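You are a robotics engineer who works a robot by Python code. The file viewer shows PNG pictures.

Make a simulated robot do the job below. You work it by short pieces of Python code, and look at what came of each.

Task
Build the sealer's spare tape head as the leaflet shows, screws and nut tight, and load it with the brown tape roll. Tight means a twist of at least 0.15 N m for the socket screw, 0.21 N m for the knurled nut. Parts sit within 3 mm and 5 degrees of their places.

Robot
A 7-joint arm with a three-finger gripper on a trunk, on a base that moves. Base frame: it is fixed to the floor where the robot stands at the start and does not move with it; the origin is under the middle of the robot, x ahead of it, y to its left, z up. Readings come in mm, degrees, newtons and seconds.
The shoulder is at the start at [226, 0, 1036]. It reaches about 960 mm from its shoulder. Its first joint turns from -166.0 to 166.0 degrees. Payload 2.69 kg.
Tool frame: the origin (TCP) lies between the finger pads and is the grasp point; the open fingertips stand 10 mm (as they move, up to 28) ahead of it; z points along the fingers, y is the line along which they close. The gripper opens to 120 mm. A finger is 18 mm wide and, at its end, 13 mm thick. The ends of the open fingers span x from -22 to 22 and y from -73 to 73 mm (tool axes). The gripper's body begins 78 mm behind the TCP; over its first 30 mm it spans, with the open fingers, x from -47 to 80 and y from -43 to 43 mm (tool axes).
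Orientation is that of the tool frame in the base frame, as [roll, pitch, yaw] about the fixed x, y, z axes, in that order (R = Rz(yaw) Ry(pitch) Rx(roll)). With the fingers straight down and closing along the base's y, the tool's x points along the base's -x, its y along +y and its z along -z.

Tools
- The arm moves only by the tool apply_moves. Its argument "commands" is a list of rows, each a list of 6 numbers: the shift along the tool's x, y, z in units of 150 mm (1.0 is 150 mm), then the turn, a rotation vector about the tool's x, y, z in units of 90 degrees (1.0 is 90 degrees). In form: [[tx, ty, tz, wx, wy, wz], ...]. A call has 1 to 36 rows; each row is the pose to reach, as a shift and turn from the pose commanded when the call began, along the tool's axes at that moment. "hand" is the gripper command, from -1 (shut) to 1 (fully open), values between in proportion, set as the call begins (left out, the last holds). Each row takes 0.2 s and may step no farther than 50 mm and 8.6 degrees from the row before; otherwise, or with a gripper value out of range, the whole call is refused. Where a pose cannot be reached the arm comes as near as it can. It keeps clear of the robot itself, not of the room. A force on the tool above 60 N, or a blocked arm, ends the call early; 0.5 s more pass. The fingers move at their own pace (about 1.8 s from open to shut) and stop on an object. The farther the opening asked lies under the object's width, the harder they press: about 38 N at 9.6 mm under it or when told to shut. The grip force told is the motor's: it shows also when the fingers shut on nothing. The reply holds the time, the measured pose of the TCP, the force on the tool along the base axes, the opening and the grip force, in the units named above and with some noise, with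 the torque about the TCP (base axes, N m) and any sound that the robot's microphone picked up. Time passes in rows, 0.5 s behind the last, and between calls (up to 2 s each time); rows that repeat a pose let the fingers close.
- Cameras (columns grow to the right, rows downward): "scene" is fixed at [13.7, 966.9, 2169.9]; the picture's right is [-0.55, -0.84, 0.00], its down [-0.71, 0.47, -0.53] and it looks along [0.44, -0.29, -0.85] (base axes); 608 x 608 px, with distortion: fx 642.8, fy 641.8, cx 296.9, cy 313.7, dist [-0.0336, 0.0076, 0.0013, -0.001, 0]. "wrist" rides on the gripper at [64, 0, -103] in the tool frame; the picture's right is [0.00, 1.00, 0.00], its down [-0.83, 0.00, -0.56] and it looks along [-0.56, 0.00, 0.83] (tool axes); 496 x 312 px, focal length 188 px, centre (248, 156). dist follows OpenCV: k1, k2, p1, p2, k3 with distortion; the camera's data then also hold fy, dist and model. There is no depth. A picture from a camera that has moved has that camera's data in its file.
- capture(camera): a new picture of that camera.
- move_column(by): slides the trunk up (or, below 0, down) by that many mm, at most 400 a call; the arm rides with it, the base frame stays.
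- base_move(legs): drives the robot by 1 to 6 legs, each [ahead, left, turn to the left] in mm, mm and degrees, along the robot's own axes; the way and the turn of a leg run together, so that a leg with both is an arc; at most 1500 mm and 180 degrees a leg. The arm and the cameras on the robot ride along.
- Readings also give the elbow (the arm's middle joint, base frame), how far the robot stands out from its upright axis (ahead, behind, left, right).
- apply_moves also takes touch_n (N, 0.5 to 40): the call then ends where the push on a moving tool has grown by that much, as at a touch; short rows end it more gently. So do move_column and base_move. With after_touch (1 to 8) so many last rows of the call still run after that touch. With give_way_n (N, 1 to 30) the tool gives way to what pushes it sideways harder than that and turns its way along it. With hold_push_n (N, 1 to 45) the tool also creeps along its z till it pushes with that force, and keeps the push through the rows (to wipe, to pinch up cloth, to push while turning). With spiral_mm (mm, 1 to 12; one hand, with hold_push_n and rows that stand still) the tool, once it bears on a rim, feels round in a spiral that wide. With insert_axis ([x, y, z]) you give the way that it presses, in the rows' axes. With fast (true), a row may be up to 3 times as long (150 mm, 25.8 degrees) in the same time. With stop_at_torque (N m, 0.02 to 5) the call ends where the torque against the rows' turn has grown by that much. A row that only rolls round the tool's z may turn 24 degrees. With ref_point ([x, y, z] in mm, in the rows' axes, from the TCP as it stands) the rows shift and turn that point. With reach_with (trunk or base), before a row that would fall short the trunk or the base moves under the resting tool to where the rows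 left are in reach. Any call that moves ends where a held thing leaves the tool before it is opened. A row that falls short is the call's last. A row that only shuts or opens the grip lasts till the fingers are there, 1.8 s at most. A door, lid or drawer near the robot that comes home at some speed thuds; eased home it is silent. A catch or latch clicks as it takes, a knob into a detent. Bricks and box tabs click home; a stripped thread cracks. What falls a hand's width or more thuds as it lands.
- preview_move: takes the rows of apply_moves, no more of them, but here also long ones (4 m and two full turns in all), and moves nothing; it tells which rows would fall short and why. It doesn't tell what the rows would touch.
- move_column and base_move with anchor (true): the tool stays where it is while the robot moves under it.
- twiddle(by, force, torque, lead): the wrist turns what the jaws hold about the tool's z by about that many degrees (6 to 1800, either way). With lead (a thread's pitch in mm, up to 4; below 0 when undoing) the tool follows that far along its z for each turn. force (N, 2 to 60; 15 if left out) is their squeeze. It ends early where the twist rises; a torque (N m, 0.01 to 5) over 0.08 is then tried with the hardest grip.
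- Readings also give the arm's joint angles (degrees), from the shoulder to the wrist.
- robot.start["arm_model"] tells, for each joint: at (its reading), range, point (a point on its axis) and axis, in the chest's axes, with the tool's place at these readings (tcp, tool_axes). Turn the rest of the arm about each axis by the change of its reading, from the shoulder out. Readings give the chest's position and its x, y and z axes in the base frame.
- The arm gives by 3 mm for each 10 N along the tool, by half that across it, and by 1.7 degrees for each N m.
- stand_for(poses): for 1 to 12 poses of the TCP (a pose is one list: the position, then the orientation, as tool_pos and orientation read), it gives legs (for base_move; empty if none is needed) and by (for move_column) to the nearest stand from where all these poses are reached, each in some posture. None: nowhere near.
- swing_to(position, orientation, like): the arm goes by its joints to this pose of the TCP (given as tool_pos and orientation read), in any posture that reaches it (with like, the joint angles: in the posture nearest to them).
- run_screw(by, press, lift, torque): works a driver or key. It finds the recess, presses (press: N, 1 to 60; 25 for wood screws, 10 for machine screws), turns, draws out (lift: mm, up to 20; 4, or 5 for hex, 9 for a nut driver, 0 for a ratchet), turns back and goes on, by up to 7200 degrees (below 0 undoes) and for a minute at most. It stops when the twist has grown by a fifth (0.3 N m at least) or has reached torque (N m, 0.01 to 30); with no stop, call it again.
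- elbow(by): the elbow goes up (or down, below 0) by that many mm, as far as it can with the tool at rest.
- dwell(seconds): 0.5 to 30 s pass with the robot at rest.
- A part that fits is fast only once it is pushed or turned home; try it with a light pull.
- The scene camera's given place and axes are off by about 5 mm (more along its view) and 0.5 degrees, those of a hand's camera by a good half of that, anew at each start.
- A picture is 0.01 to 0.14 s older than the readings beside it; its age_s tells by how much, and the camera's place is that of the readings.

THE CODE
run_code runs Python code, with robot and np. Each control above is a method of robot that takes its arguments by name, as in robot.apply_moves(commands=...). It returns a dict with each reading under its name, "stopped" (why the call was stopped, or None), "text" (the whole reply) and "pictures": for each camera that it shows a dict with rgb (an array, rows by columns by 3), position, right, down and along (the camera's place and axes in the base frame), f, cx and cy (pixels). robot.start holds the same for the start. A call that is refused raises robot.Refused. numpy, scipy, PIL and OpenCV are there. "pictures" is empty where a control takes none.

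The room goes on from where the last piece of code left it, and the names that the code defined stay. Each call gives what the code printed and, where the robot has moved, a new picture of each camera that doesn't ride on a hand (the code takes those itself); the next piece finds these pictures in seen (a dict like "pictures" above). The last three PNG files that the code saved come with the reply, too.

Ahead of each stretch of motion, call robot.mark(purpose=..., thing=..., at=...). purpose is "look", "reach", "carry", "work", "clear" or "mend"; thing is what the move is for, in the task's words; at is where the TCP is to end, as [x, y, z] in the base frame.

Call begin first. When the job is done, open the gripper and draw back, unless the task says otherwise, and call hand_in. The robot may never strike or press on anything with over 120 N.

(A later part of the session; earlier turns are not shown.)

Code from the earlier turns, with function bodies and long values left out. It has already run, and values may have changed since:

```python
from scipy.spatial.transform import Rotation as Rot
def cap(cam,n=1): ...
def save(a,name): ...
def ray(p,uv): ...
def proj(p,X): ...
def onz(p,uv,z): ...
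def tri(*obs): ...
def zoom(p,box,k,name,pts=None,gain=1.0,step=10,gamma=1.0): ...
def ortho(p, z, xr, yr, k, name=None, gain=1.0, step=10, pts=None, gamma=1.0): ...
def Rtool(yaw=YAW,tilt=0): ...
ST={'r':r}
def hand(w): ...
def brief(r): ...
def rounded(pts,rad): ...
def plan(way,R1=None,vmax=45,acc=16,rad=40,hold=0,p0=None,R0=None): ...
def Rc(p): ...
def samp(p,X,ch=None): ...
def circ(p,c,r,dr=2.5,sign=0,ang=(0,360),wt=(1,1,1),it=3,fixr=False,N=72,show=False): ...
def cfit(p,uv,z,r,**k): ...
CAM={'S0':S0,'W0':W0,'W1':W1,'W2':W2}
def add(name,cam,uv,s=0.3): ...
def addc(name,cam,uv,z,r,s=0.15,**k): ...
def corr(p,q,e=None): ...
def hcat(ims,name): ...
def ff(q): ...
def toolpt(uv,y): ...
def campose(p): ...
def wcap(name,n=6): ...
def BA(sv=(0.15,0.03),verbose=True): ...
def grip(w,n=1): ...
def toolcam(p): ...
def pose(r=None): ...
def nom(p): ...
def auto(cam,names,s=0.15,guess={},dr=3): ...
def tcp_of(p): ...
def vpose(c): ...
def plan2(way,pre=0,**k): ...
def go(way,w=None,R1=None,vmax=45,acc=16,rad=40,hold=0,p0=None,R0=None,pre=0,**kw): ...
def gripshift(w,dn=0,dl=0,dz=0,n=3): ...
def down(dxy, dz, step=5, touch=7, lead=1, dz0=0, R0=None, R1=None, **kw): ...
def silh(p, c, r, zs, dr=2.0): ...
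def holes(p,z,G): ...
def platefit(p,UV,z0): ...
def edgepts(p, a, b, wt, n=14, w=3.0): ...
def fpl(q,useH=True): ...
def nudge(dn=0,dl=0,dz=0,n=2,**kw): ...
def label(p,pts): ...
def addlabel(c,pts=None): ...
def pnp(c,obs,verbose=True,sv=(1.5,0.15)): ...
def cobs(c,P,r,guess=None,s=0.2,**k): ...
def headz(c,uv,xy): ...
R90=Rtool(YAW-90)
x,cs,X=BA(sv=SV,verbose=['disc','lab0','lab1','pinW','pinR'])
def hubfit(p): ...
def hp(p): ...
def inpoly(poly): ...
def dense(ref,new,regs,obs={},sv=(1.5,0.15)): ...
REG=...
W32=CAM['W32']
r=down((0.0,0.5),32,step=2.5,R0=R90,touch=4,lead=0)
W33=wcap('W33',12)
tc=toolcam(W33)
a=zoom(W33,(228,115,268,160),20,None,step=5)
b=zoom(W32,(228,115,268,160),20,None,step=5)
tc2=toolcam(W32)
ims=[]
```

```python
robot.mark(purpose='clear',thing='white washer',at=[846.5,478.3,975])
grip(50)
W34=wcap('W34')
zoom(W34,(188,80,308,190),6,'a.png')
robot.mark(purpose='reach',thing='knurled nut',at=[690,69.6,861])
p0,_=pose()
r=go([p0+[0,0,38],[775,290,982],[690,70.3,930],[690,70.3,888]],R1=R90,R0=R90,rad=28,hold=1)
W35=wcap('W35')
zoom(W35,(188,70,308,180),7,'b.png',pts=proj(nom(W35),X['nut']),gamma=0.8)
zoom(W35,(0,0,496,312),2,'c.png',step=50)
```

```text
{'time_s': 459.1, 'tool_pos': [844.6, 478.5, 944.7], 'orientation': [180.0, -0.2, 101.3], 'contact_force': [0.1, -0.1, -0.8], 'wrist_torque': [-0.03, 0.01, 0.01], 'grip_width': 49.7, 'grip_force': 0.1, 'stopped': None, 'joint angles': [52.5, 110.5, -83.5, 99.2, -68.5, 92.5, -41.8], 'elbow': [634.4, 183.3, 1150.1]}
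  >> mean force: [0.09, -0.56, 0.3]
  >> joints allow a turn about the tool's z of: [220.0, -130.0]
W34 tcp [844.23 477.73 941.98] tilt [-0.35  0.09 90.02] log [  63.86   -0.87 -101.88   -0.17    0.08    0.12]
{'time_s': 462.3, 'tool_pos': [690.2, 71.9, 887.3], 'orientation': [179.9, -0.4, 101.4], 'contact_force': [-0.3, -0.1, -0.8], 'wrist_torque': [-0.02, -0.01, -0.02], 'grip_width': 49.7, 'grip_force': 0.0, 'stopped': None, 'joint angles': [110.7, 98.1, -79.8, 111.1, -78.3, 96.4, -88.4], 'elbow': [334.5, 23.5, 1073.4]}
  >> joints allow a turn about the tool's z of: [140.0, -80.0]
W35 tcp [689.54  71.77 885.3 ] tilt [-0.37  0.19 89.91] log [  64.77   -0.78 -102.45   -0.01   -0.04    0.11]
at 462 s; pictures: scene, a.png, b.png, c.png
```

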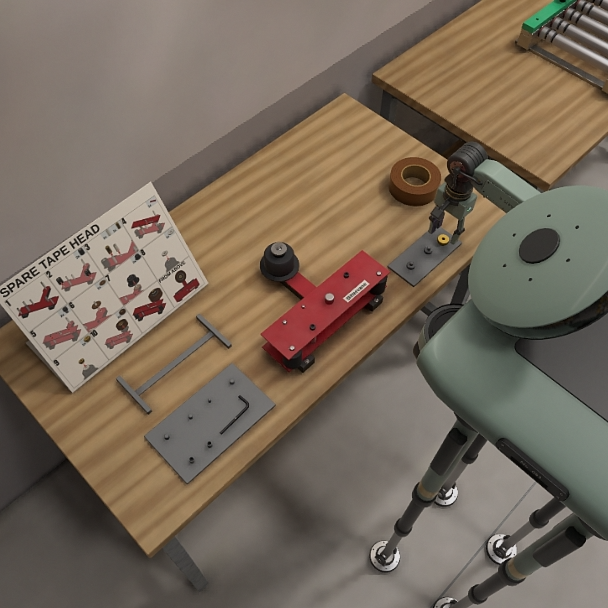

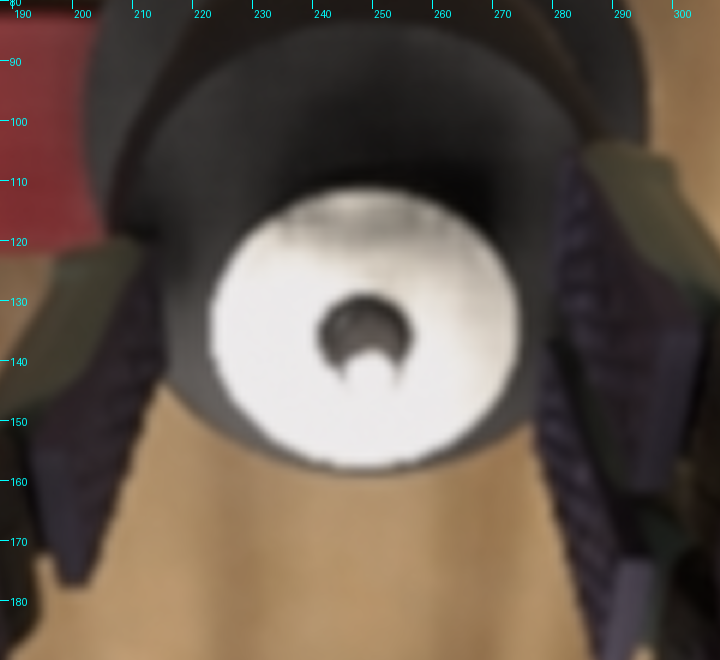

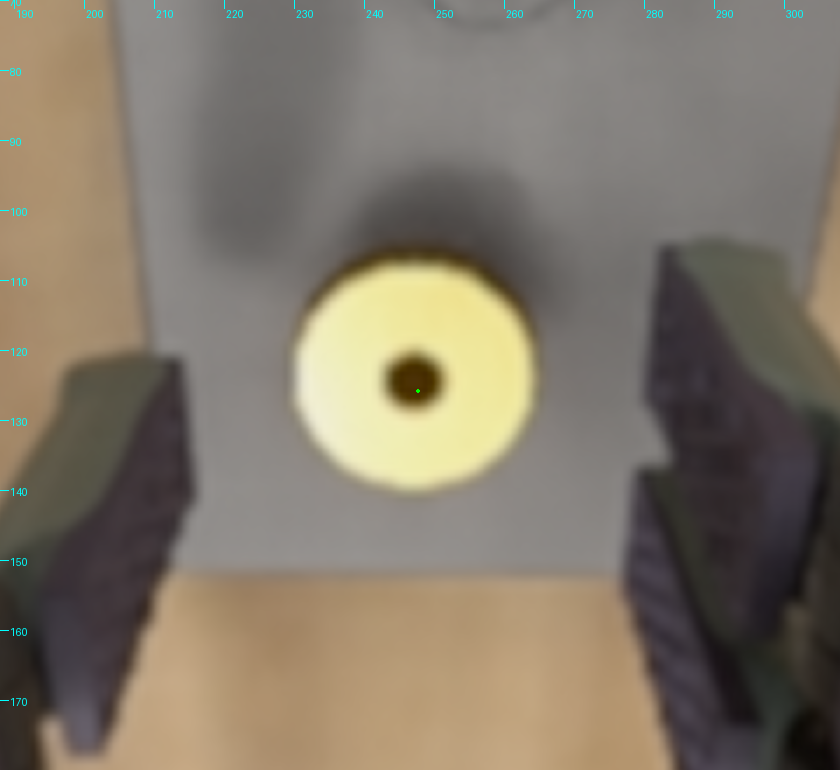

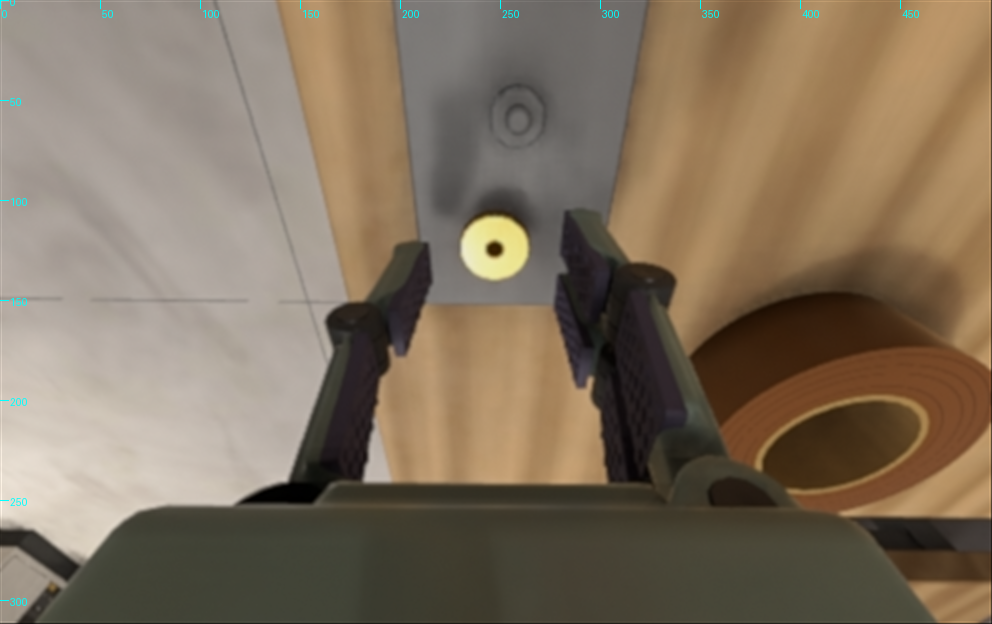

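```python
W35=wcap('W35',12)
tc=toolcam(W35)
for z in (-43,-44,-45,-46,-47):
    r_=circ(tc,[0,0,z],15,dr=2,sign=-1); h=circ(tc,r_['c'],4,dr=1.5,sign=1); print(z,r_['c'],r_['r'],r_['rms'],h['c'],h['r'])
p=cs['W31']
for z in (840,841,842):
    r_=circ(p,[690,69.5,z],15,dr=2,sign=-1); print(z,r_['c'],r_['r'],r_['rms'])
r_=circ(p,[690,69.5,841.2],15,dr=2,sign=-1)
th=np.radians(np.arange(0,360,10));ims=[]
pts=[]
for dz in (8,10,12,14):
    P=r_['c']+np.c_[r_['r']*np.cos(th),r_['r']*np.sin(th),-dz+0*th]
    uv=proj(p,P); print(dz,uv[:,1].min())
a=CAM['W31']['rgb'].astype(float)
print(np.round(a[144:158,236:241].mean(1)).astype(int).tolist())
r2=circ(tc,[0,0,-45],15,dr=2,sign=-1)
for dz in (0,8,10,12,14):
    P=r2['c']+np.c_[r2['r']*np.cos(th),r2['r']*np.sin(th),-dz+0*th]
    uv=proj(tc,P); print(dz,uv[:,1].min())
a=W35['rgb'].astype(float)
print(np.round(a[100:112,245:250].mean(1)).astype(int).tolist())
ims=[]
for k in CAM:
    if k in cs and k.startswith('W'):
        p=cs[k]; 
        if (X['nut']-p['position'])@np.array(p['along'])>0:
            u,v=proj(p,X['nut'])
            if 10<u<486 and 10<v<300: print(k,u,v,p['position'])
```

```text
W35 tcp [689.54  71.77 885.3 ] tilt [-0.37  0.19 89.91] log [  64.77   -0.78 -102.45   -0.01   -0.04    0.11]
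-43 [  1.    -0.79 -43.  ] 14.68147133144982 0.06745040240137357 [  1.05  -0.8  -43.  ] 3.486062884705907
-44 [  1.45  -0.79 -44.  ] 14.775122938472693 0.06966607149747972 [  1.51  -0.8  -44.  ] 3.5109896739429525
-45 [  1.91  -0.8  -45.  ] 14.877879594967292 0.07268227466685631 [  1.96  -0.8  -45.  ] 3.5318352668327124
-46 [  2.36  -0.8  -46.  ] 14.977562033975769 0.07733487423538055 [  2.42  -0.81 -46.  ] 3.5581297147349615
-47 [  2.81  -0.81 -47.  ] 15.073971122954896 0.07120466802572256 [  2.87  -0.81 -47.  ] 3.581588211262912
840 [689.92  68.78 840.  ] 15.132509869819524 0.11968844355625964
841 [689.83  69.52 841.  ] 15.031754274347664 0.11188687074170613
842 [689.74  70.28 842.  ] 14.939712505336031 0.11015698747770683
8 150.30506211378557
10 149.27064156172605
12 148.2540670735436
14 147.25488077227305
[[63, 61, 58], [54, 51, 48], [46, 43, 41], [41, 37, 35], [39, 34, 31], [40, 33, 27], [45, 36, 25], [50, 38, 22], [53, 38, 17], [60, 44, 15], [99, 83, 43], [167, 154, 101], [220, 211, 147], [238, 231, 159]]
0 107.7304982490671
8 104.52085315002549
10 103.75931644565756
12 103.01314022290538
14 102.28186438192921
[[65, 62, 60], [62, 58, 56], [62, 57, 55], [61, 56, 52], [60, 52, 45], [56, 45, 31], [57, 43, 20], [86, 73, 34], [157, 145, 88], [221, 212, 137], [244, 235, 149], [245, 234, 143]]
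W0 284.0193949722671 148.26151864711295 [ 473.95  -10.87 1193.02]
W1 24.870893721632115 39.85060878084792 [ 605.6   417.3  1192.03]
W6 39.51468617273483 75.77652949666538 [ 597.22  299.7  1074.37]
W18 335.02056247702524 282.2745665249499 [ 640.86  595.18 1041.7 ]
W19 121.8875405384386 271.8185445802485 [ 575.25  577.06 1042.5 ]
W20 317.89704979038754 284.06147985976986 [ 633.29  595.43 1043.9 ]
W24 69.34486031870705 198.7125258378366 [ 640.2   416.35 1043.16]
W25 244.6828422945434 257.30892583357934 [ 698.08  447.99 1042.3 ]
W26 196.58037667550204 252.4705448177242 [ 679.67  445.37 1045.29]
W27 237.60553724442306 212.38035398739714 [664.43 256.64 993.59]
W28 144.89081654016167 256.16344098871735 [ 835.15  542.84 1074.93]
W30 149.9529999924817 244.31628671215742 [ 835.1   540.74 1103.34]
W31 238.14679137485612 167.08258684220627 [676.28 184.78 994.58]
W32 145.77667148823926 256.447590147606 [ 832.98  541.63 1074.71]
W33 139.93062906294105 269.46351421382184 [ 831.24  540.67 1048.31]
at 462 s; pictures: none, as the robot has not moved
```

```python
rows=[[-1.4/150,-0.8/150,z/150,0,0,0] for z in (8,17,22.5,24.5,24.5)]
r=robot.apply_moves(commands=rows,hand=hand(40)); ST['r']=r; brief(r)
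W36=wcap('W36',8)
tc=toolcam(W36)
for z in (-19.5,-20.5,-21.5):
    r_=circ(tc,[0,0,z],15,dr=2,sign=-1); h=circ(tc,r_['c'],3.5,dr=1.5,sign=1); print(z,r_['c'],r_['r'],r_['rms'],h['c'],h['r'])
zoom(W36,(188,80,308,190),7,'a.png',gamma=0.8)
```

```text
{'time_s': 463.4, 'tool_pos': [690.0, 69.6, 861.1], 'orientation': [179.9, -0.4, 101.3], 'contact_force': [-0.4, 1.0, 0.3], 'wrist_torque': [0.01, 0.0, 0.0], 'grip_width': 39.5, 'grip_force': 0.0, 'stopped': None, 'joint angles': [110.9, 96.4, -82.4, 111.8, -80.8, 94.6, -88.5], 'elbow': [333.9, 20.8, 1060.2]}
  >> joints allow a turn about the tool's z of: [190.0, -80.0]
W36 tcp [688.67  69.67 861.47] tilt [-0.34  0.26 90.04] log [  65.06   -1.24 -104.85    0.05   -0.01    0.14]
-19.5 [ -0.58  -0.38 -19.5 ] 14.81190159380819 0.06583061456528405 [ -0.53  -0.35 -19.5 ] 3.728697576967227
-20.5 [ -0.05  -0.38 -20.5 ] 14.929403302988039 0.06582978081417323 [ -0.    -0.35 -20.5 ] 3.7590186913628894
-21.5 [  0.48  -0.38 -21.5 ] 15.049829834397187 0.06583022935226435 [  0.52  -0.35 -21.5 ] 3.7875999345841045
at 463 s; pictures: scene, a.png
```

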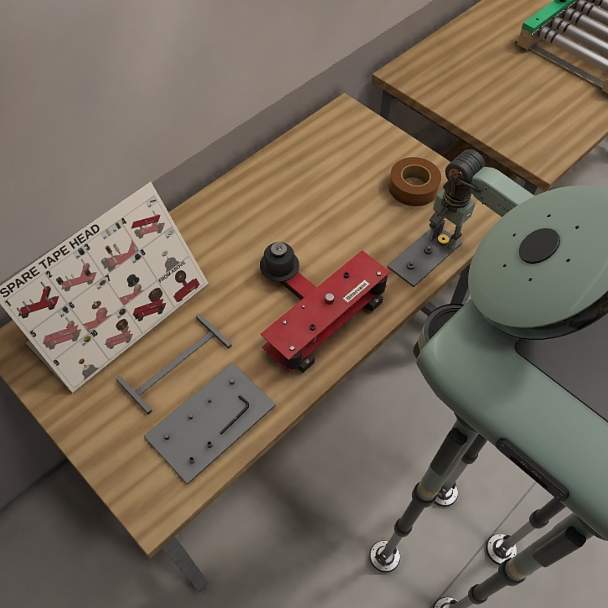

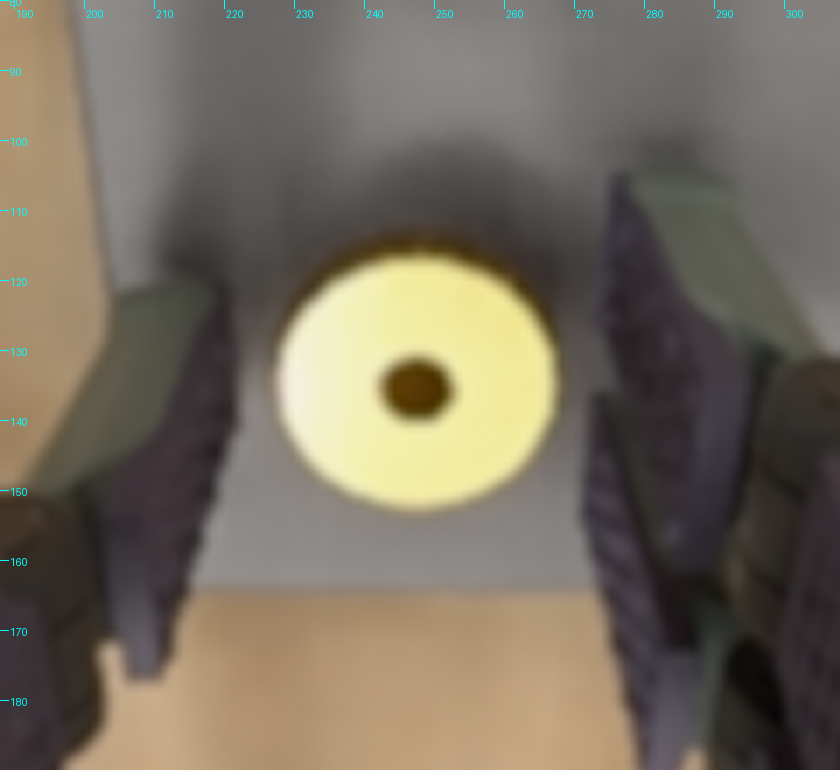

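```python
r=grip(24.5)
assert 26<r['grip_width']<31 and r['grip_force']>10
robot.mark(purpose='carry',thing='knurled nut',at=[846.4,478.3,962])
p0,_=pose()
r=go([p0+[0,0,60],[735,185,985],[846.3,478.0,990],[846.3,478.0,974]],R1=R90,R0=R90,rad=25,hold=2)
W37=wcap('W37',10)
tc=toolcam(W37)
for z in (-19.5,-20.5,-21.5):
    r_=circ(tc,[0,0,z],15,dr=2,sign=0,ang=[(-50,50),(130,230)]); h=circ(tc,r_['c'],3.7,dr=1.5,sign=1); print(z,r_['c'],r_['r'],r_['rms'],h['c'],h['r'])
for z in (-120,-121,-122,-123):
    r_=circ(tc,[0,0,z],50,ang=(100,260)); print(z,r_['c'],r_['r'],r_['rms'],r_['n'])
t,R=dense('W32','W37',REG)
zoom(W37,(178,50,318,180),7,'a.png',gamma=0.8)
```

```text
{'time_s': 464.2, 'tool_pos': [689.9, 69.6, 861.1], 'orientation': [179.9, -0.4, 101.3], 'contact_force': [0.1, 0.6, 0.5], 'wrist_torque': [0.01, -0.03, -0.01], 'grip_width': 27.8, 'grip_force': 9.9, 'stopped': None, 'joint angles': [110.9, 96.4, -82.4, 111.8, -80.8, 94.6, -88.5], 'elbow': [333.9, 20.8, 1060.2]}
  >> mean force: [0.24, -0.14, -0.01]
  >> joints allow a turn about the tool's z of: [190.0, -80.0]
Traceback (most recent call last):
  File "code93", line 2, in <module>
    assert 26<r['grip_width']<31 and r['grip_force']>10
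           ^^^^^^^^^^^^^^^^^^^^^^^^^^^^^^^^^^^^^^^^^^^^
AssertionError
at 464 s; pictures: scene
```

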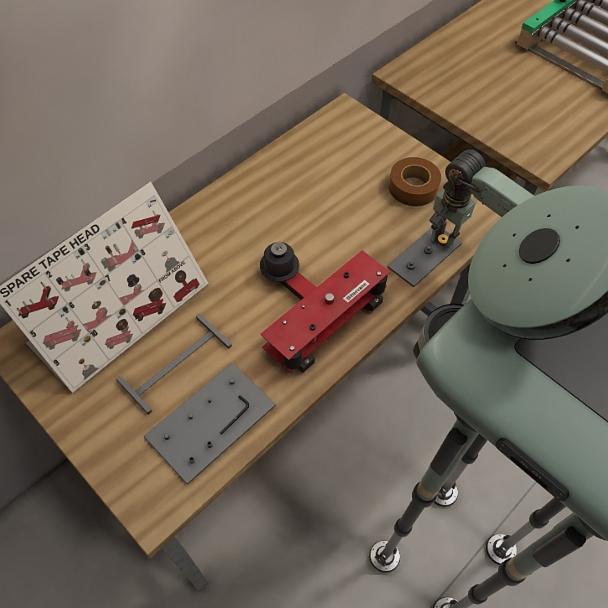

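```python
robot.mark(purpose='carry',thing='knurled nut',at=[846.4,478.3,962])
p0,_=pose()
r=go([p0+[0,0,60],[735,185,985],[846.3,478.0,990],[846.3,478.0,974]],w=21,pre=1,R1=R90,R0=R90,rad=25,hold=2)
W37=wcap('W37',10)
tc=toolcam(W37)
for z in (-19.5,-20.5,-21.5):
    r_=circ(tc,[0,0,z],15,dr=2,sign=0,ang=[(-50,50),(130,230)]); h=circ(tc,r_['c'],3.7,dr=1.5,sign=1); print(z,r_['c'],r_['r'],r_['rms'],h['c'],h['r'])
for z in (-120,-121,-122,-123):
    r_=circ(tc,[0,0,z],50,ang=(100,260)); print(z,r_['c'],r_['r'],r_['rms'],r_['n'])
t,R=dense('W32','W37',REG)
zoom(W37,(178,50,318,180),7,'a.png',gamma=0.8)
```

```text
{'time_s': 468.0, 'tool_pos': [847.8, 479.3, 976.6], 'orientation': [179.9, -0.4, 101.3], 'contact_force': [0.2, -0.2, -0.8], 'wrist_torque': [0.02, 0.03, 0.0], 'grip_width': 27.8, 'grip_force': 22.3, 'stopped': None, 'joint angles': [52.1, 113.4, -81.7, 96.0, -65.5, 94.8, -43.4], 'elbow': [630.2, 196.4, 1164.0]}
  >> mean force: [0.18, 0.04, -0.99]
  >> joints allow a turn about the tool's z of: [220.0, -130.0]
W37 tcp [846.41 477.36 974.78] tilt [-0.35  0.24 90.03] log [  63.1    -1.73 -102.67    0.04   -0.02    0.13]
-19.5 [ -0.37  -0.2  -19.5 ] 14.800282300846412 0.05778985714632154 [ -0.33  -0.14 -19.5 ] 3.7007419056435724
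-20.5 [  0.17  -0.21 -20.5 ] 14.922652310462325 0.06263849093194465 [  0.2   -0.14 -20.5 ] 3.7325194573685287
-21.5 [  0.69  -0.21 -21.5 ] 15.040177601820892 0.06274769850503198 [  0.73  -0.14 -21.5 ] 3.7584608881559753
-120 [  -0.27   -1.65 -120.  ] 49.239731961814506 0.08050305491673077 72
-121 [   0.     -1.64 -121.  ] 49.440094838463025 0.07818627977266956 72
-122 [   0.31   -1.65 -122.  ] 49.67218805148311 0.08107436186713139 72
-123 [   0.6    -1.66 -123.  ] 49.88935413374338 0.08102359449289118 72
W37 pose [847.56 477.81 975.46] [-0.16  0.69 -0.08] corr [ 0.97 -0.47  1.04  0.32 -0.03  0.1 ] rms 0.400614053747175 [0.13 0.15 0.07 0.03 0.02 0.02]
at 468 s; pictures: scene, a.png
```

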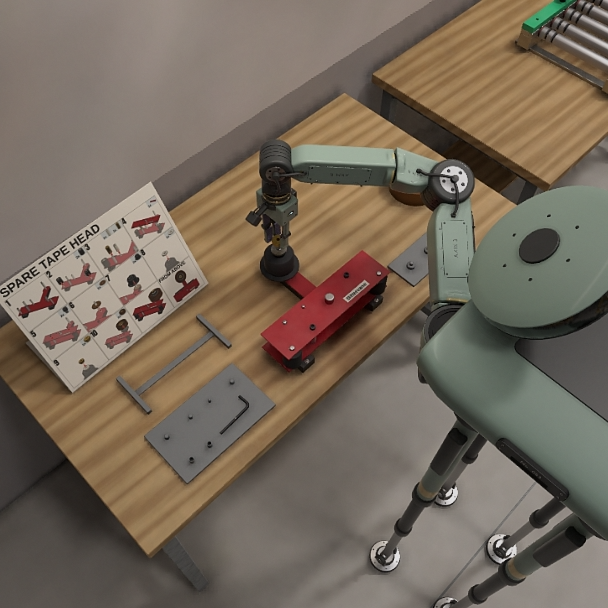

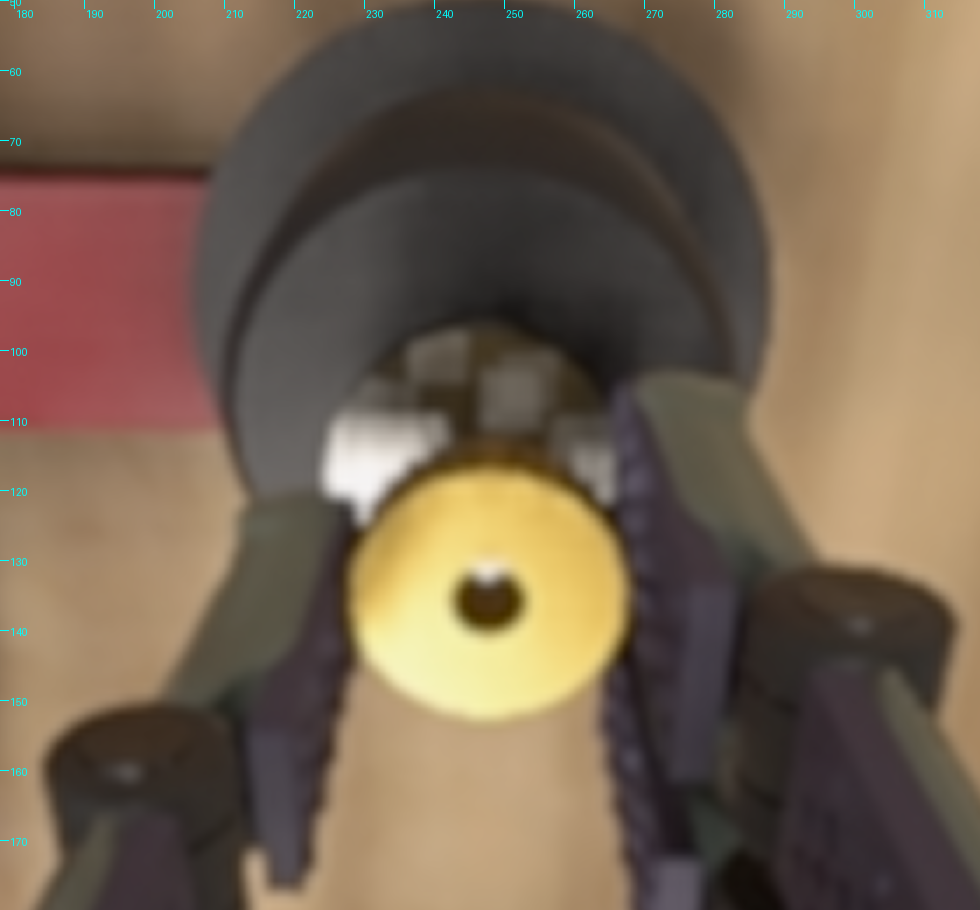

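```python
r=down((-1.15,0.55),20,step=2,touch=4,lead=1,dz0=4,R1=R90)
W38=wcap('W38',10)
tc=toolcam(W38)
for z in (-19.5,-20.5,-21.5):
    r_=circ(tc,[0,0,z],15,dr=2,sign=0,ang=[(-50,50),(130,230)]); h=circ(tc,r_['c'],3.7,dr=1.5,sign=1); print(z,r_['c'],r_['r'],r_['rms'],h['c'],h['r'])
for z in (-107,-108,-109,-110):
    r_=circ(tc,[0,0,z],50,ang=(100,260)); print(z,r_['c'],r_['r'],r_['rms'],r_['n'])
t,R=dense('W37','W38',REG)
zoom(W38,(178,50,318,180),7,'a.png',gamma=0.8)
```

```text
{'time_s': 470.1, 'tool_pos': [846.5, 478.4, 962.8], 'orientation': [-179.6, 0.1, 101.2], 'contact_force': [0.0, -0.6, 0.5], 'wrist_torque': [0.02, -0.05, -0.01], 'grip_width': 27.8, 'grip_force': 21.8, 'stopped': "stopped in row 8: the force on the tool changed by as much as was asked; the commanded pose now lies on the row's line, as far along as the tool got", 'joint angles': [52.0, 112.7, -82.8, 97.0, -66.4, 94.1, -42.9], 'elbow': [633.1, 193.1, 1159.8]}
  >> joints allow a turn about the tool's z of: [220.0, -130.0]
  >> stopped in row 8: the force on the tool changed by as much as was asked; the commanded pose now lies on the row's line, as far along as the tool got
W38 tcp [846.53 477.58 961.77] tilt [ 0.21  0.1  90.  ] log [  63.83   -0.69 -103.51   -0.2     0.03    0.  ]
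-19.5 [ -0.38  -0.23 -19.5 ] 14.767783267077867 0.06002370154950188 [ -0.38  -0.21 -19.5 ] 3.717621925731304
-20.5 [  0.15  -0.22 -20.5 ] 14.885137732066942 0.06226654450718902 [  0.15  -0.21 -20.5 ] 3.746515216090974
-21.5 [  0.68  -0.22 -21.5 ] 15.00262249401448 0.060390184401232894 [  0.68  -0.21 -21.5 ] 3.776356628453636
-107 [  -1.03   -0.28 -107.  ] 49.24388294825497 0.08023415483189211 71
-108 [  -0.71   -0.28 -108.  ] 49.48228241911629 0.07365482219075403 71
-109 [  -0.41   -0.28 -109.  ] 49.716654975303605 0.08074714359952395 71
-110 [  -0.11   -0.28 -110.  ] 49.94203251113626 0.07964313034709392 71
W38 pose [846.4  477.72 962.24] [ 0.04  0.23 -0.09] corr [-0.4  -0.77  0.82  0.32 -0.09  0.09] rms 0.6734625105474249 [0.12 0.11 0.06 0.03 0.01 0.02]
at 470 s; pictures: scene, a.png
```

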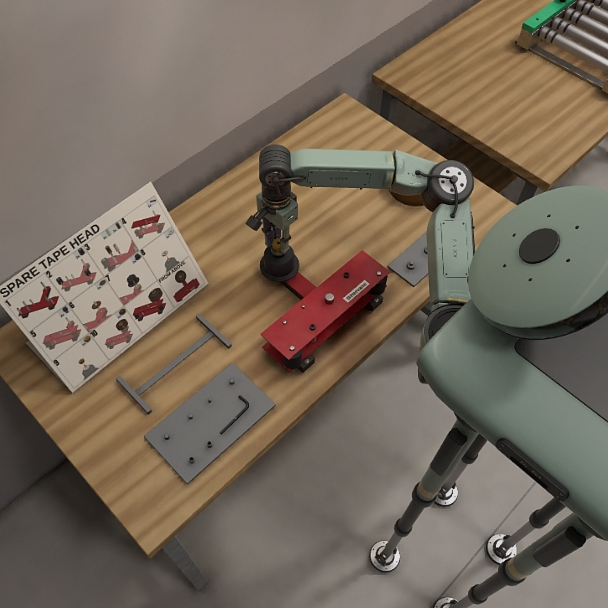

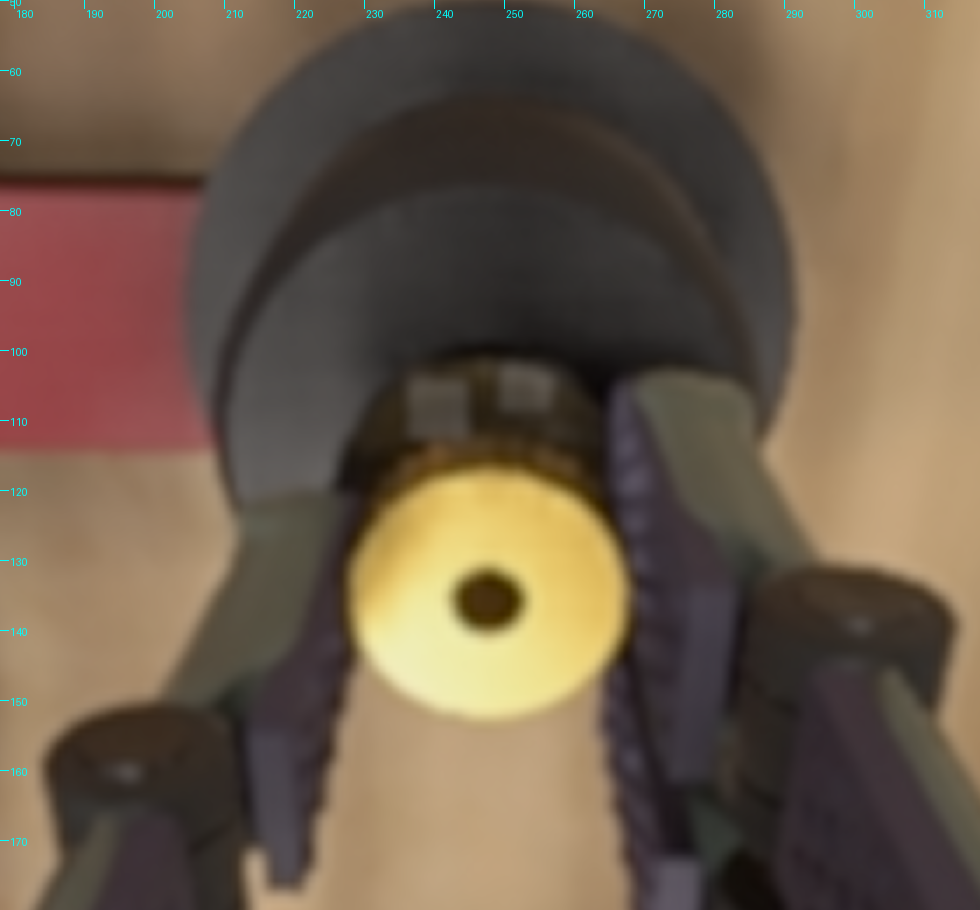

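```python
robot.mark(purpose='work',thing='knurled nut',at=[846.4,478.3,952])
angs=[6,18,36,56,76,96,116,136,154,166,172]
rows=[[0,0,0,0,0,a/90] for a in angs]
r=robot.apply_moves(commands=rows,hold_push_n=4,stop_at_torque=0.3); ST['r']=r; brief(r)
W39=wcap('W39',10)
tc=toolcam(W39)
for z in (-19.5,-20.5,-21.5):
    r_=circ(tc,[0,0,z],15,dr=2,sign=0,ang=[(-50,50),(130,230)]); h=circ(tc,r_['c'],3.7,dr=1.5,sign=1); print(z,r_['c'],r_['r'],r_['rms'],h['c'],h['r'])
for z in (-107,-108,-109,-110):
    r_=circ(tc,[0,0,z],50,ang=(100,260)); print(z,r_['c'],r_['r'],r_['rms'],r_['n'])
zoom(W39,(178,50,318,180),7,'a.png',gamma=0.8)
```

```text
{'time_s': 472.8, 'tool_pos': [846.9, 478.6, 962.7], 'orientation': [-179.7, 0.1, -71.1], 'contact_force': [3.3, 4.1, 4.3], 'wrist_torque': [0.04, -0.01, 0.0], 'grip_width': 27.8, 'grip_force': 22.0, 'stopped': None, 'joint angles': [52.6, 125.0, -93.4, 97.4, -55.5, 82.6, 123.6], 'elbow': [605.3, 211.9, 1223.4]}
  >> joints allow a turn about the tool's z of: [40.0, -300.0]
W39 tcp [846.37 480.09 961.34] tilt [  0.06  -0.29 -97.7 ] log [  63.16   -0.31 -103.11   -0.07   -0.02   -0.  ]
-19.5 [ -0.11  -0.22 -19.5 ] 14.257817658311694 0.07109635862164154 [ -0.39  -0.22 -19.5 ] 4.056366963726503
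-20.5 [  0.42  -0.22 -20.5 ] 14.372155884786086 0.07711983002193712 [  0.13  -0.23 -20.5 ] 4.087553622863897
-21.5 [  0.95  -0.19 -21.5 ] 14.495811790002797 0.06883835655843347 [  0.66  -0.23 -21.5 ] 4.1214856051048745
-107 [  -0.     -0.06 -107.  ] 49.261573017138865 0.07171706319675555 72
-108 [   0.31   -0.05 -108.  ] 49.49342064727099 0.07250183388276255 72
-109 [   0.62   -0.05 -109.  ] 49.718679383903385 0.07257393289139454 72
-110 [   0.93   -0.05 -110.  ] 49.95371932549084 0.07471114241185015 72
at 473 s; pictures: scene, a.png
```

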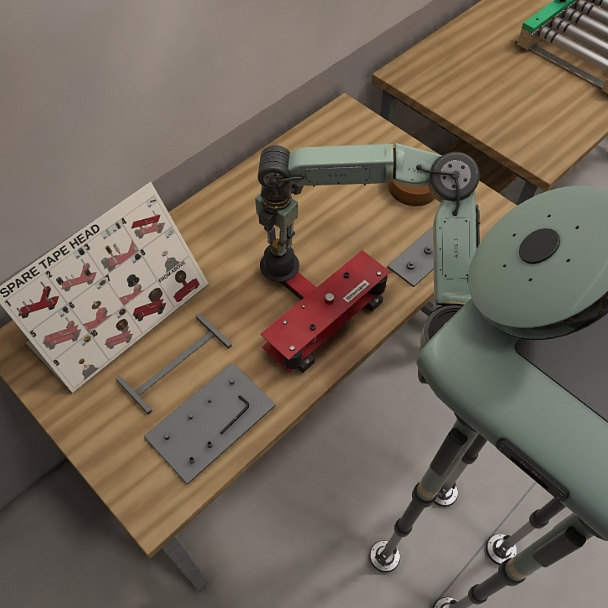

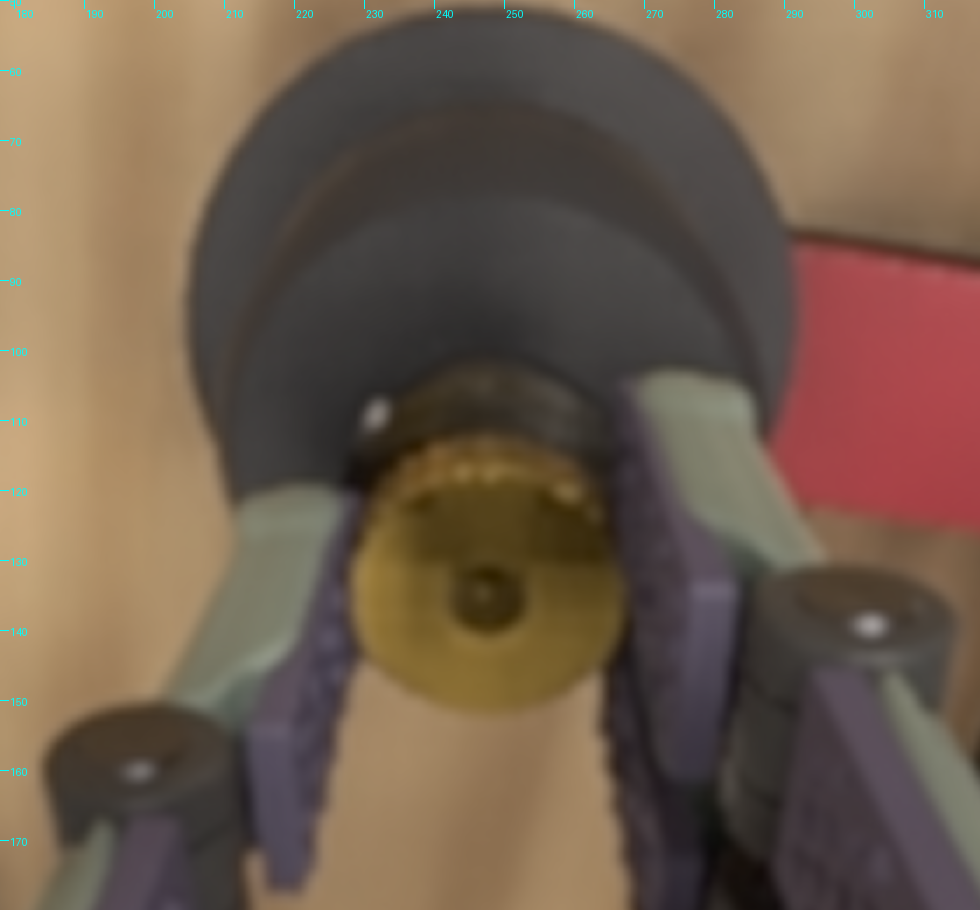

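```python
r=robot.twiddle(by=720,force=15,torque=0.33,lead=1.25); ST['r']=r; brief(r)
def nutchk(name):
    W=wcap(name,10); tc=toolcam(W)
    zz=[]
    for z in np.arange(-112,-95,4):
        r_=circ(tc,[0,0,z],50,dr=4,ang=(110,250)); r_=circ(tc,r_['c'],r_['r'],ang=(110,250)); zz.append(np.r_[r_['c'],r_['r']])
    zz=np.array(zz); print(zz)
    for z in (-18.5,-20.5,-22.5):
        r_=circ(tc,[0,0,z],14.7,dr=2,sign=0,ang=[(-50,50),(130,230)]); h=circ(tc,r_['c'],3.9,dr=1.5,sign=1); print(z,r_['c'],r_['r'],r_['rms'],h['c'],h['r'])
    zoom(W,(178,50,318,180),7,'a.png',gamma=0.8); return W
W40=nutchk('W40')
```

```text
{'time_s': 518.0, 'tool_pos': [847.1, 478.9, 960.4], 'orientation': [-179.6, 0.4, -71.0], 'contact_force': [0.1, -0.2, 0.5], 'wrist_torque': [0.0, 0.04, -0.03], 'grip_width': 42.2, 'grip_force': 0.0, 'stopped': None, 'joint angles': [53.0, 123.1, -91.9, 97.8, -57.2, 83.5, 124.5], 'elbow': [605.9, 202.2, 1213.1]}
  >> mean force: [0.27, 0.14, -0.31]
  >> fingers rolled: 720.0
  >> strokes: 5
W40 tcp [846.15 479.36 959.4 ] tilt [ -0.11  -0.63 -97.85] log [  64.03    0.42 -103.46   -0.04   -0.04   -0.05]
[[   1.85    0.65 -112.     51.02]
 [   0.58    0.64 -108.     50.06]
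 [  -0.68    0.62 -104.     49.13]
 [  -1.94    0.61 -100.     48.18]
 [  -3.16    0.59  -96.     47.27]]
-18.5 [ -0.5  -0.2 -18.5] 14.102237865523486 0.08629309638302345 [ -0.79  -0.26 -18.5 ] 3.98827291313195
-20.5 [  0.57  -0.2  -20.5 ] 14.32825429485524 0.09609468957513366 [  0.27  -0.26 -20.5 ] 4.047940200182964
-22.5 [  0.75  -0.17 -22.5 ] 15.344483467621712 0.13294392123557053 [  1.32  -0.26 -22.5 ] 4.11724076740177
at 518 s; pictures: scene, a.png
```

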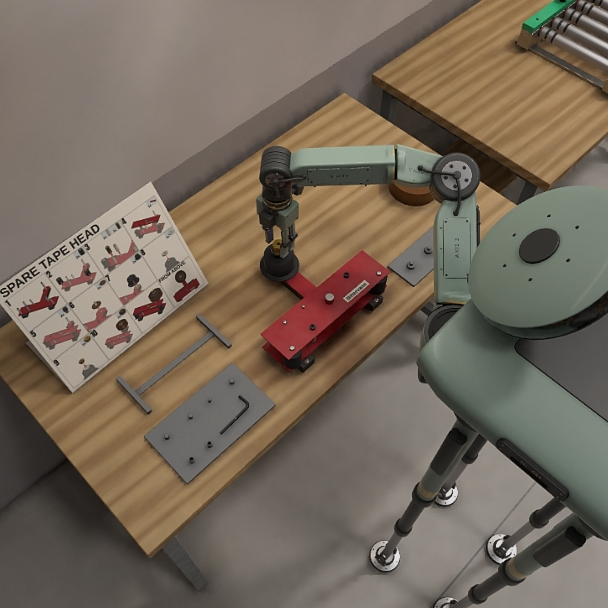

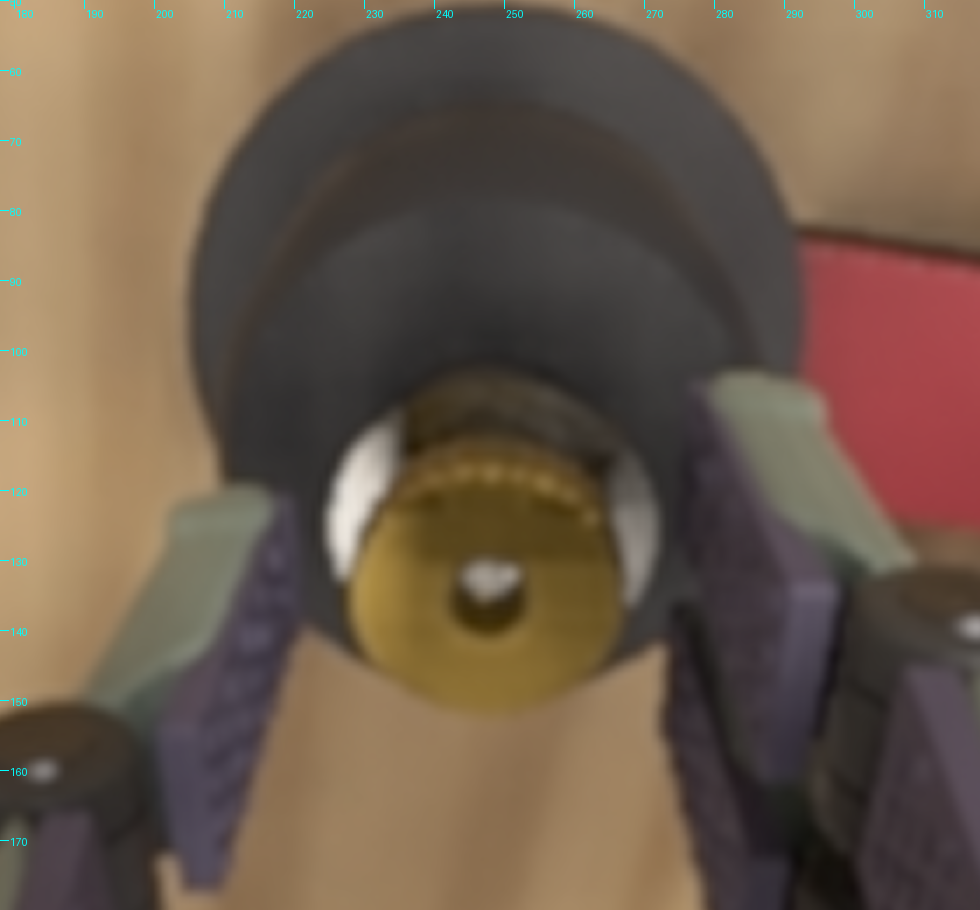

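```python
r=robot.twiddle(by=1800,force=15,torque=0.33,lead=1.25); ST['r']=r; brief(r)
W41=nutchk('W41')
```

```text
{'time_s': 570.1, 'tool_pos': [846.0, 479.9, 958.8], 'orientation': [-179.8, -0.8, 76.4], 'contact_force': [0.4, -0.1, 0.4], 'wrist_torque': [-0.01, 0.0, 0.0], 'grip_width': 42.2, 'grip_force': 0.0, 'stopped': 'the twist at the wrist rose to the torque asked for', 'joint angles': [51.3, 105.4, -77.2, 97.8, -72.4, 99.3, -15.5], 'elbow': [645.5, 184.7, 1118.0]}
  >> mean force: [-0.04, -0.07, -0.13]
  >> fingers rolled: 563.0
  >> strokes: 6
  >> stopped: the twist at the wrist rose to the torque asked for
W41 tcp [846.47 477.86 956.88] tilt [ -0.82   0.54 114.84] log [  62.75    0.45 -102.64   -0.19    0.03    0.05]
[[   3.84   -0.78 -112.     51.34]
 [   2.54   -0.78 -108.     50.38]
 [   1.25   -0.76 -104.     49.44]
 [  -0.05   -0.75 -100.     48.48]
 [  -1.33   -0.74  -96.     47.55]]
-18.5 [ -0.28  -0.31 -18.5 ] 14.737843969869031 0.06589502513595238 [ -0.51  -0.43 -18.5 ] 3.8664182739444084
-20.5 [  0.78  -0.31 -20.5 ] 14.976056454867395 0.06356638630766887 [  0.55  -0.43 -20.5 ] 3.929414116353891
-22.5 [  1.85  -0.3  -22.5 ] 15.216278936892556 0.06057526153873554 [  1.62  -0.43 -22.5 ] 3.989480468443437
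at 570 s; pictures: scene, a.png
```

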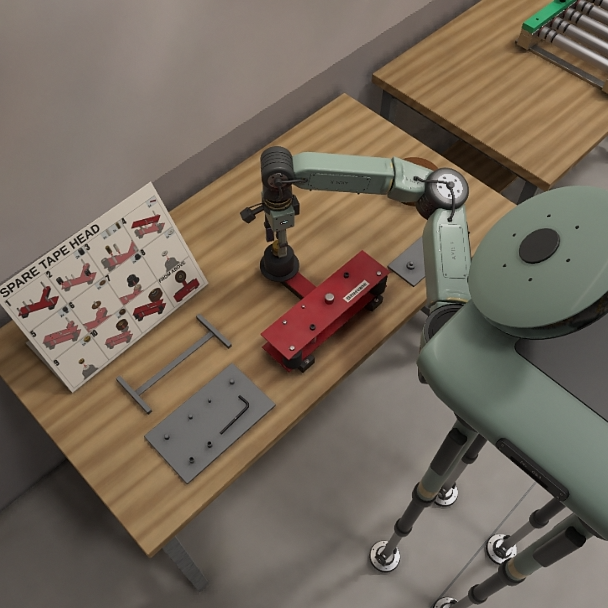

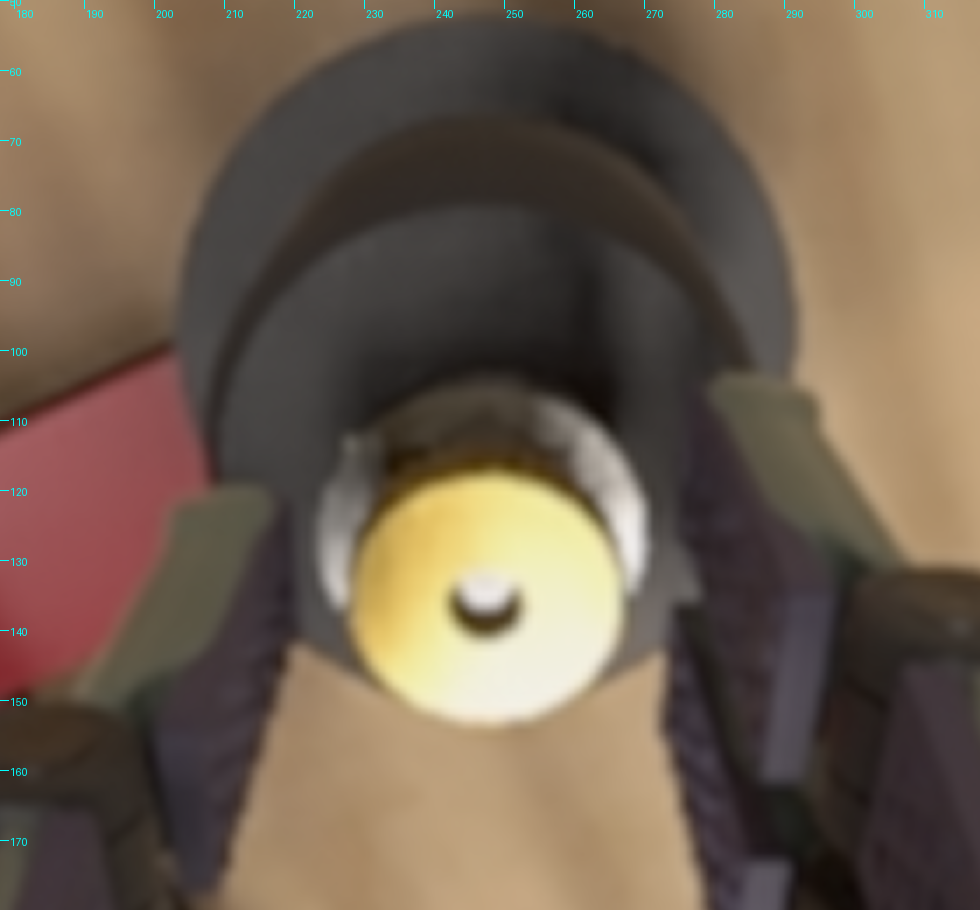

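```python
ims=[]
for k in ('W0','W6','W27','W24'):
    p=cs[k]; u,v=proj(p,X['nut']); s=14 if k!='W27' else 22
    pts=proj(p,np.array([X['nut']-[0,0,d] for d in (0,10,20)]))
    ims.append(zoom(CAM[k],(u-s,v-s,u+s,v+s),220/s,None,pts=pts,gamma=0.7))
hcat(ims,'a.png')
print([ (k,np.round(CAM[k]['tcp'])) for k in CAM if k.startswith('W') and 'tcp' in CAM[k]][:30]); print([k for k in CAM if not k.startswith('W')])
import glob,os; print(sorted(glob.glob('*.png')))
```

```text
[('W0', array([ 542.,  -10., 1087.])), ('W1', array([ 671.,  430., 1087.])), ('W2', array([638., 737., 948.])), ('W3', array([642., 740., 879.])), ('W4', array([603., 598., 970.])), ('W5', array([606., 927., 880.])), ('W6', array([663., 314., 968.])), ('W7', array([628., 806., 923.])), ('W8', array([682., 517., 974.])), ('W9', array([621., 860., 880.])), ('W10', array([670., 576., 974.])), ('W11', array([766., 814., 866.])), ('W12', array([665., 457., 953.])), ('W13', array([664., 458., 937.])), ('W14', array([538., 855., 884.])), ('W15', array([539., 856., 868.])), ('W16', array([625., 529., 958.])), ('W17', array([624., 532., 939.])), ('W18', array([621., 532., 936.])), ('W19', array([622., 530., 937.])), ('W20', array([619., 531., 938.])), ('W21', array([530., 907., 883.])), ('W22', array([695., 383., 965.])), ('W23', array([698., 381., 943.])), ('W24', array([697., 383., 938.])), ('W25', array([697., 382., 936.])), ('W26', array([695., 382., 939.])), ('W27', array([678., 190., 887.])), ('W28', array([848., 478., 970.])), ('W29', array([922., 187., 870.]))]
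['S0']
['a.png', 'b.png', 'c.png']
at 570 s; pictures: a.png
```

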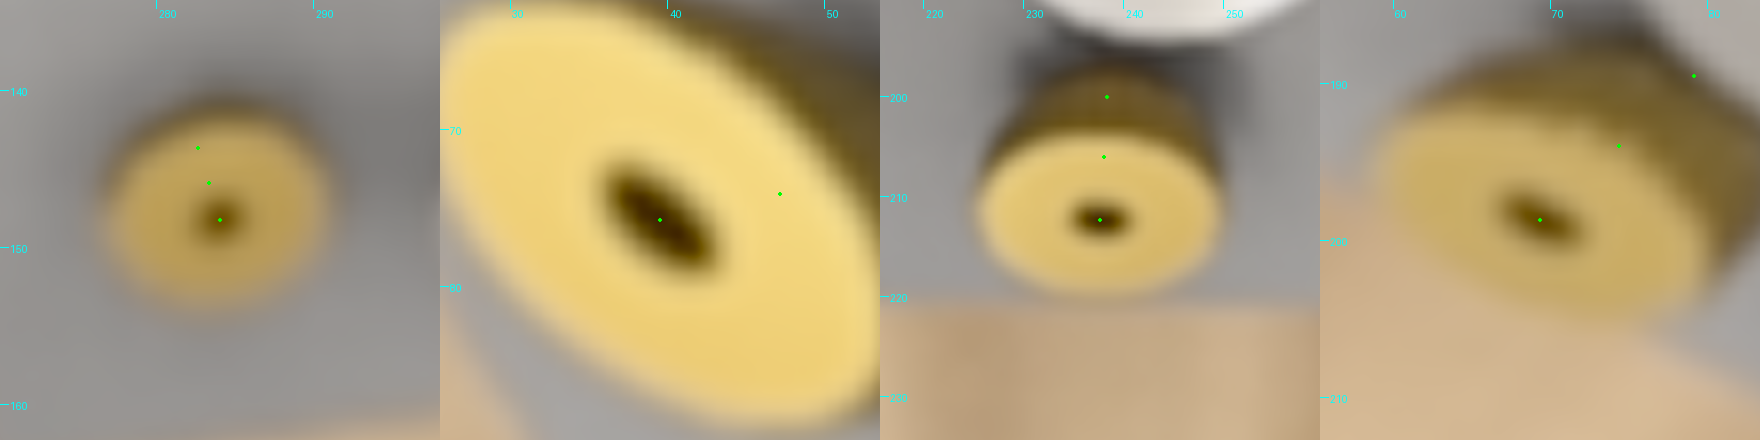

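```python
th=np.radians(np.arange(0,360,12))
ring=lambda c,r: np.array(c)+np.c_[r*np.cos(th),r*np.sin(th),0*th]
ims=[]
for k in ('W27','W6','W24'):
    p=cs[k]; u,v=proj(p,X['nut']-[0,0,8]); s=22 if k=='W27' else 26
    ims.append(zoom(CAM[k],(u-s,v-s,u+s,v+s),250/s,None,gamma=0.6,gain=1.3))
hcat(ims,'a.png')
ims=[]
for k in ('W27','W6','W24'):
    p=cs[k]; u,v=proj(p,X['nut']-[0,0,8]); s=22 if k=='W27' else 26
    pts=proj(p,np.r_[ring(X['nut']-[0,0,8],15),ring(X['nut']-[0,0,17],9)])
    ims.append(zoom(CAM[k],(u-s,v-s,u+s,v+s),250/s,None,pts=pts,gamma=0.6,gain=1.3))
hcat(ims,'b.png')
S=cap('scene',12)
zoom(S,(55,335,125,395),14,'c.png')
```

```text
at 570 s; pictures: a.png, b.png, c.png
```

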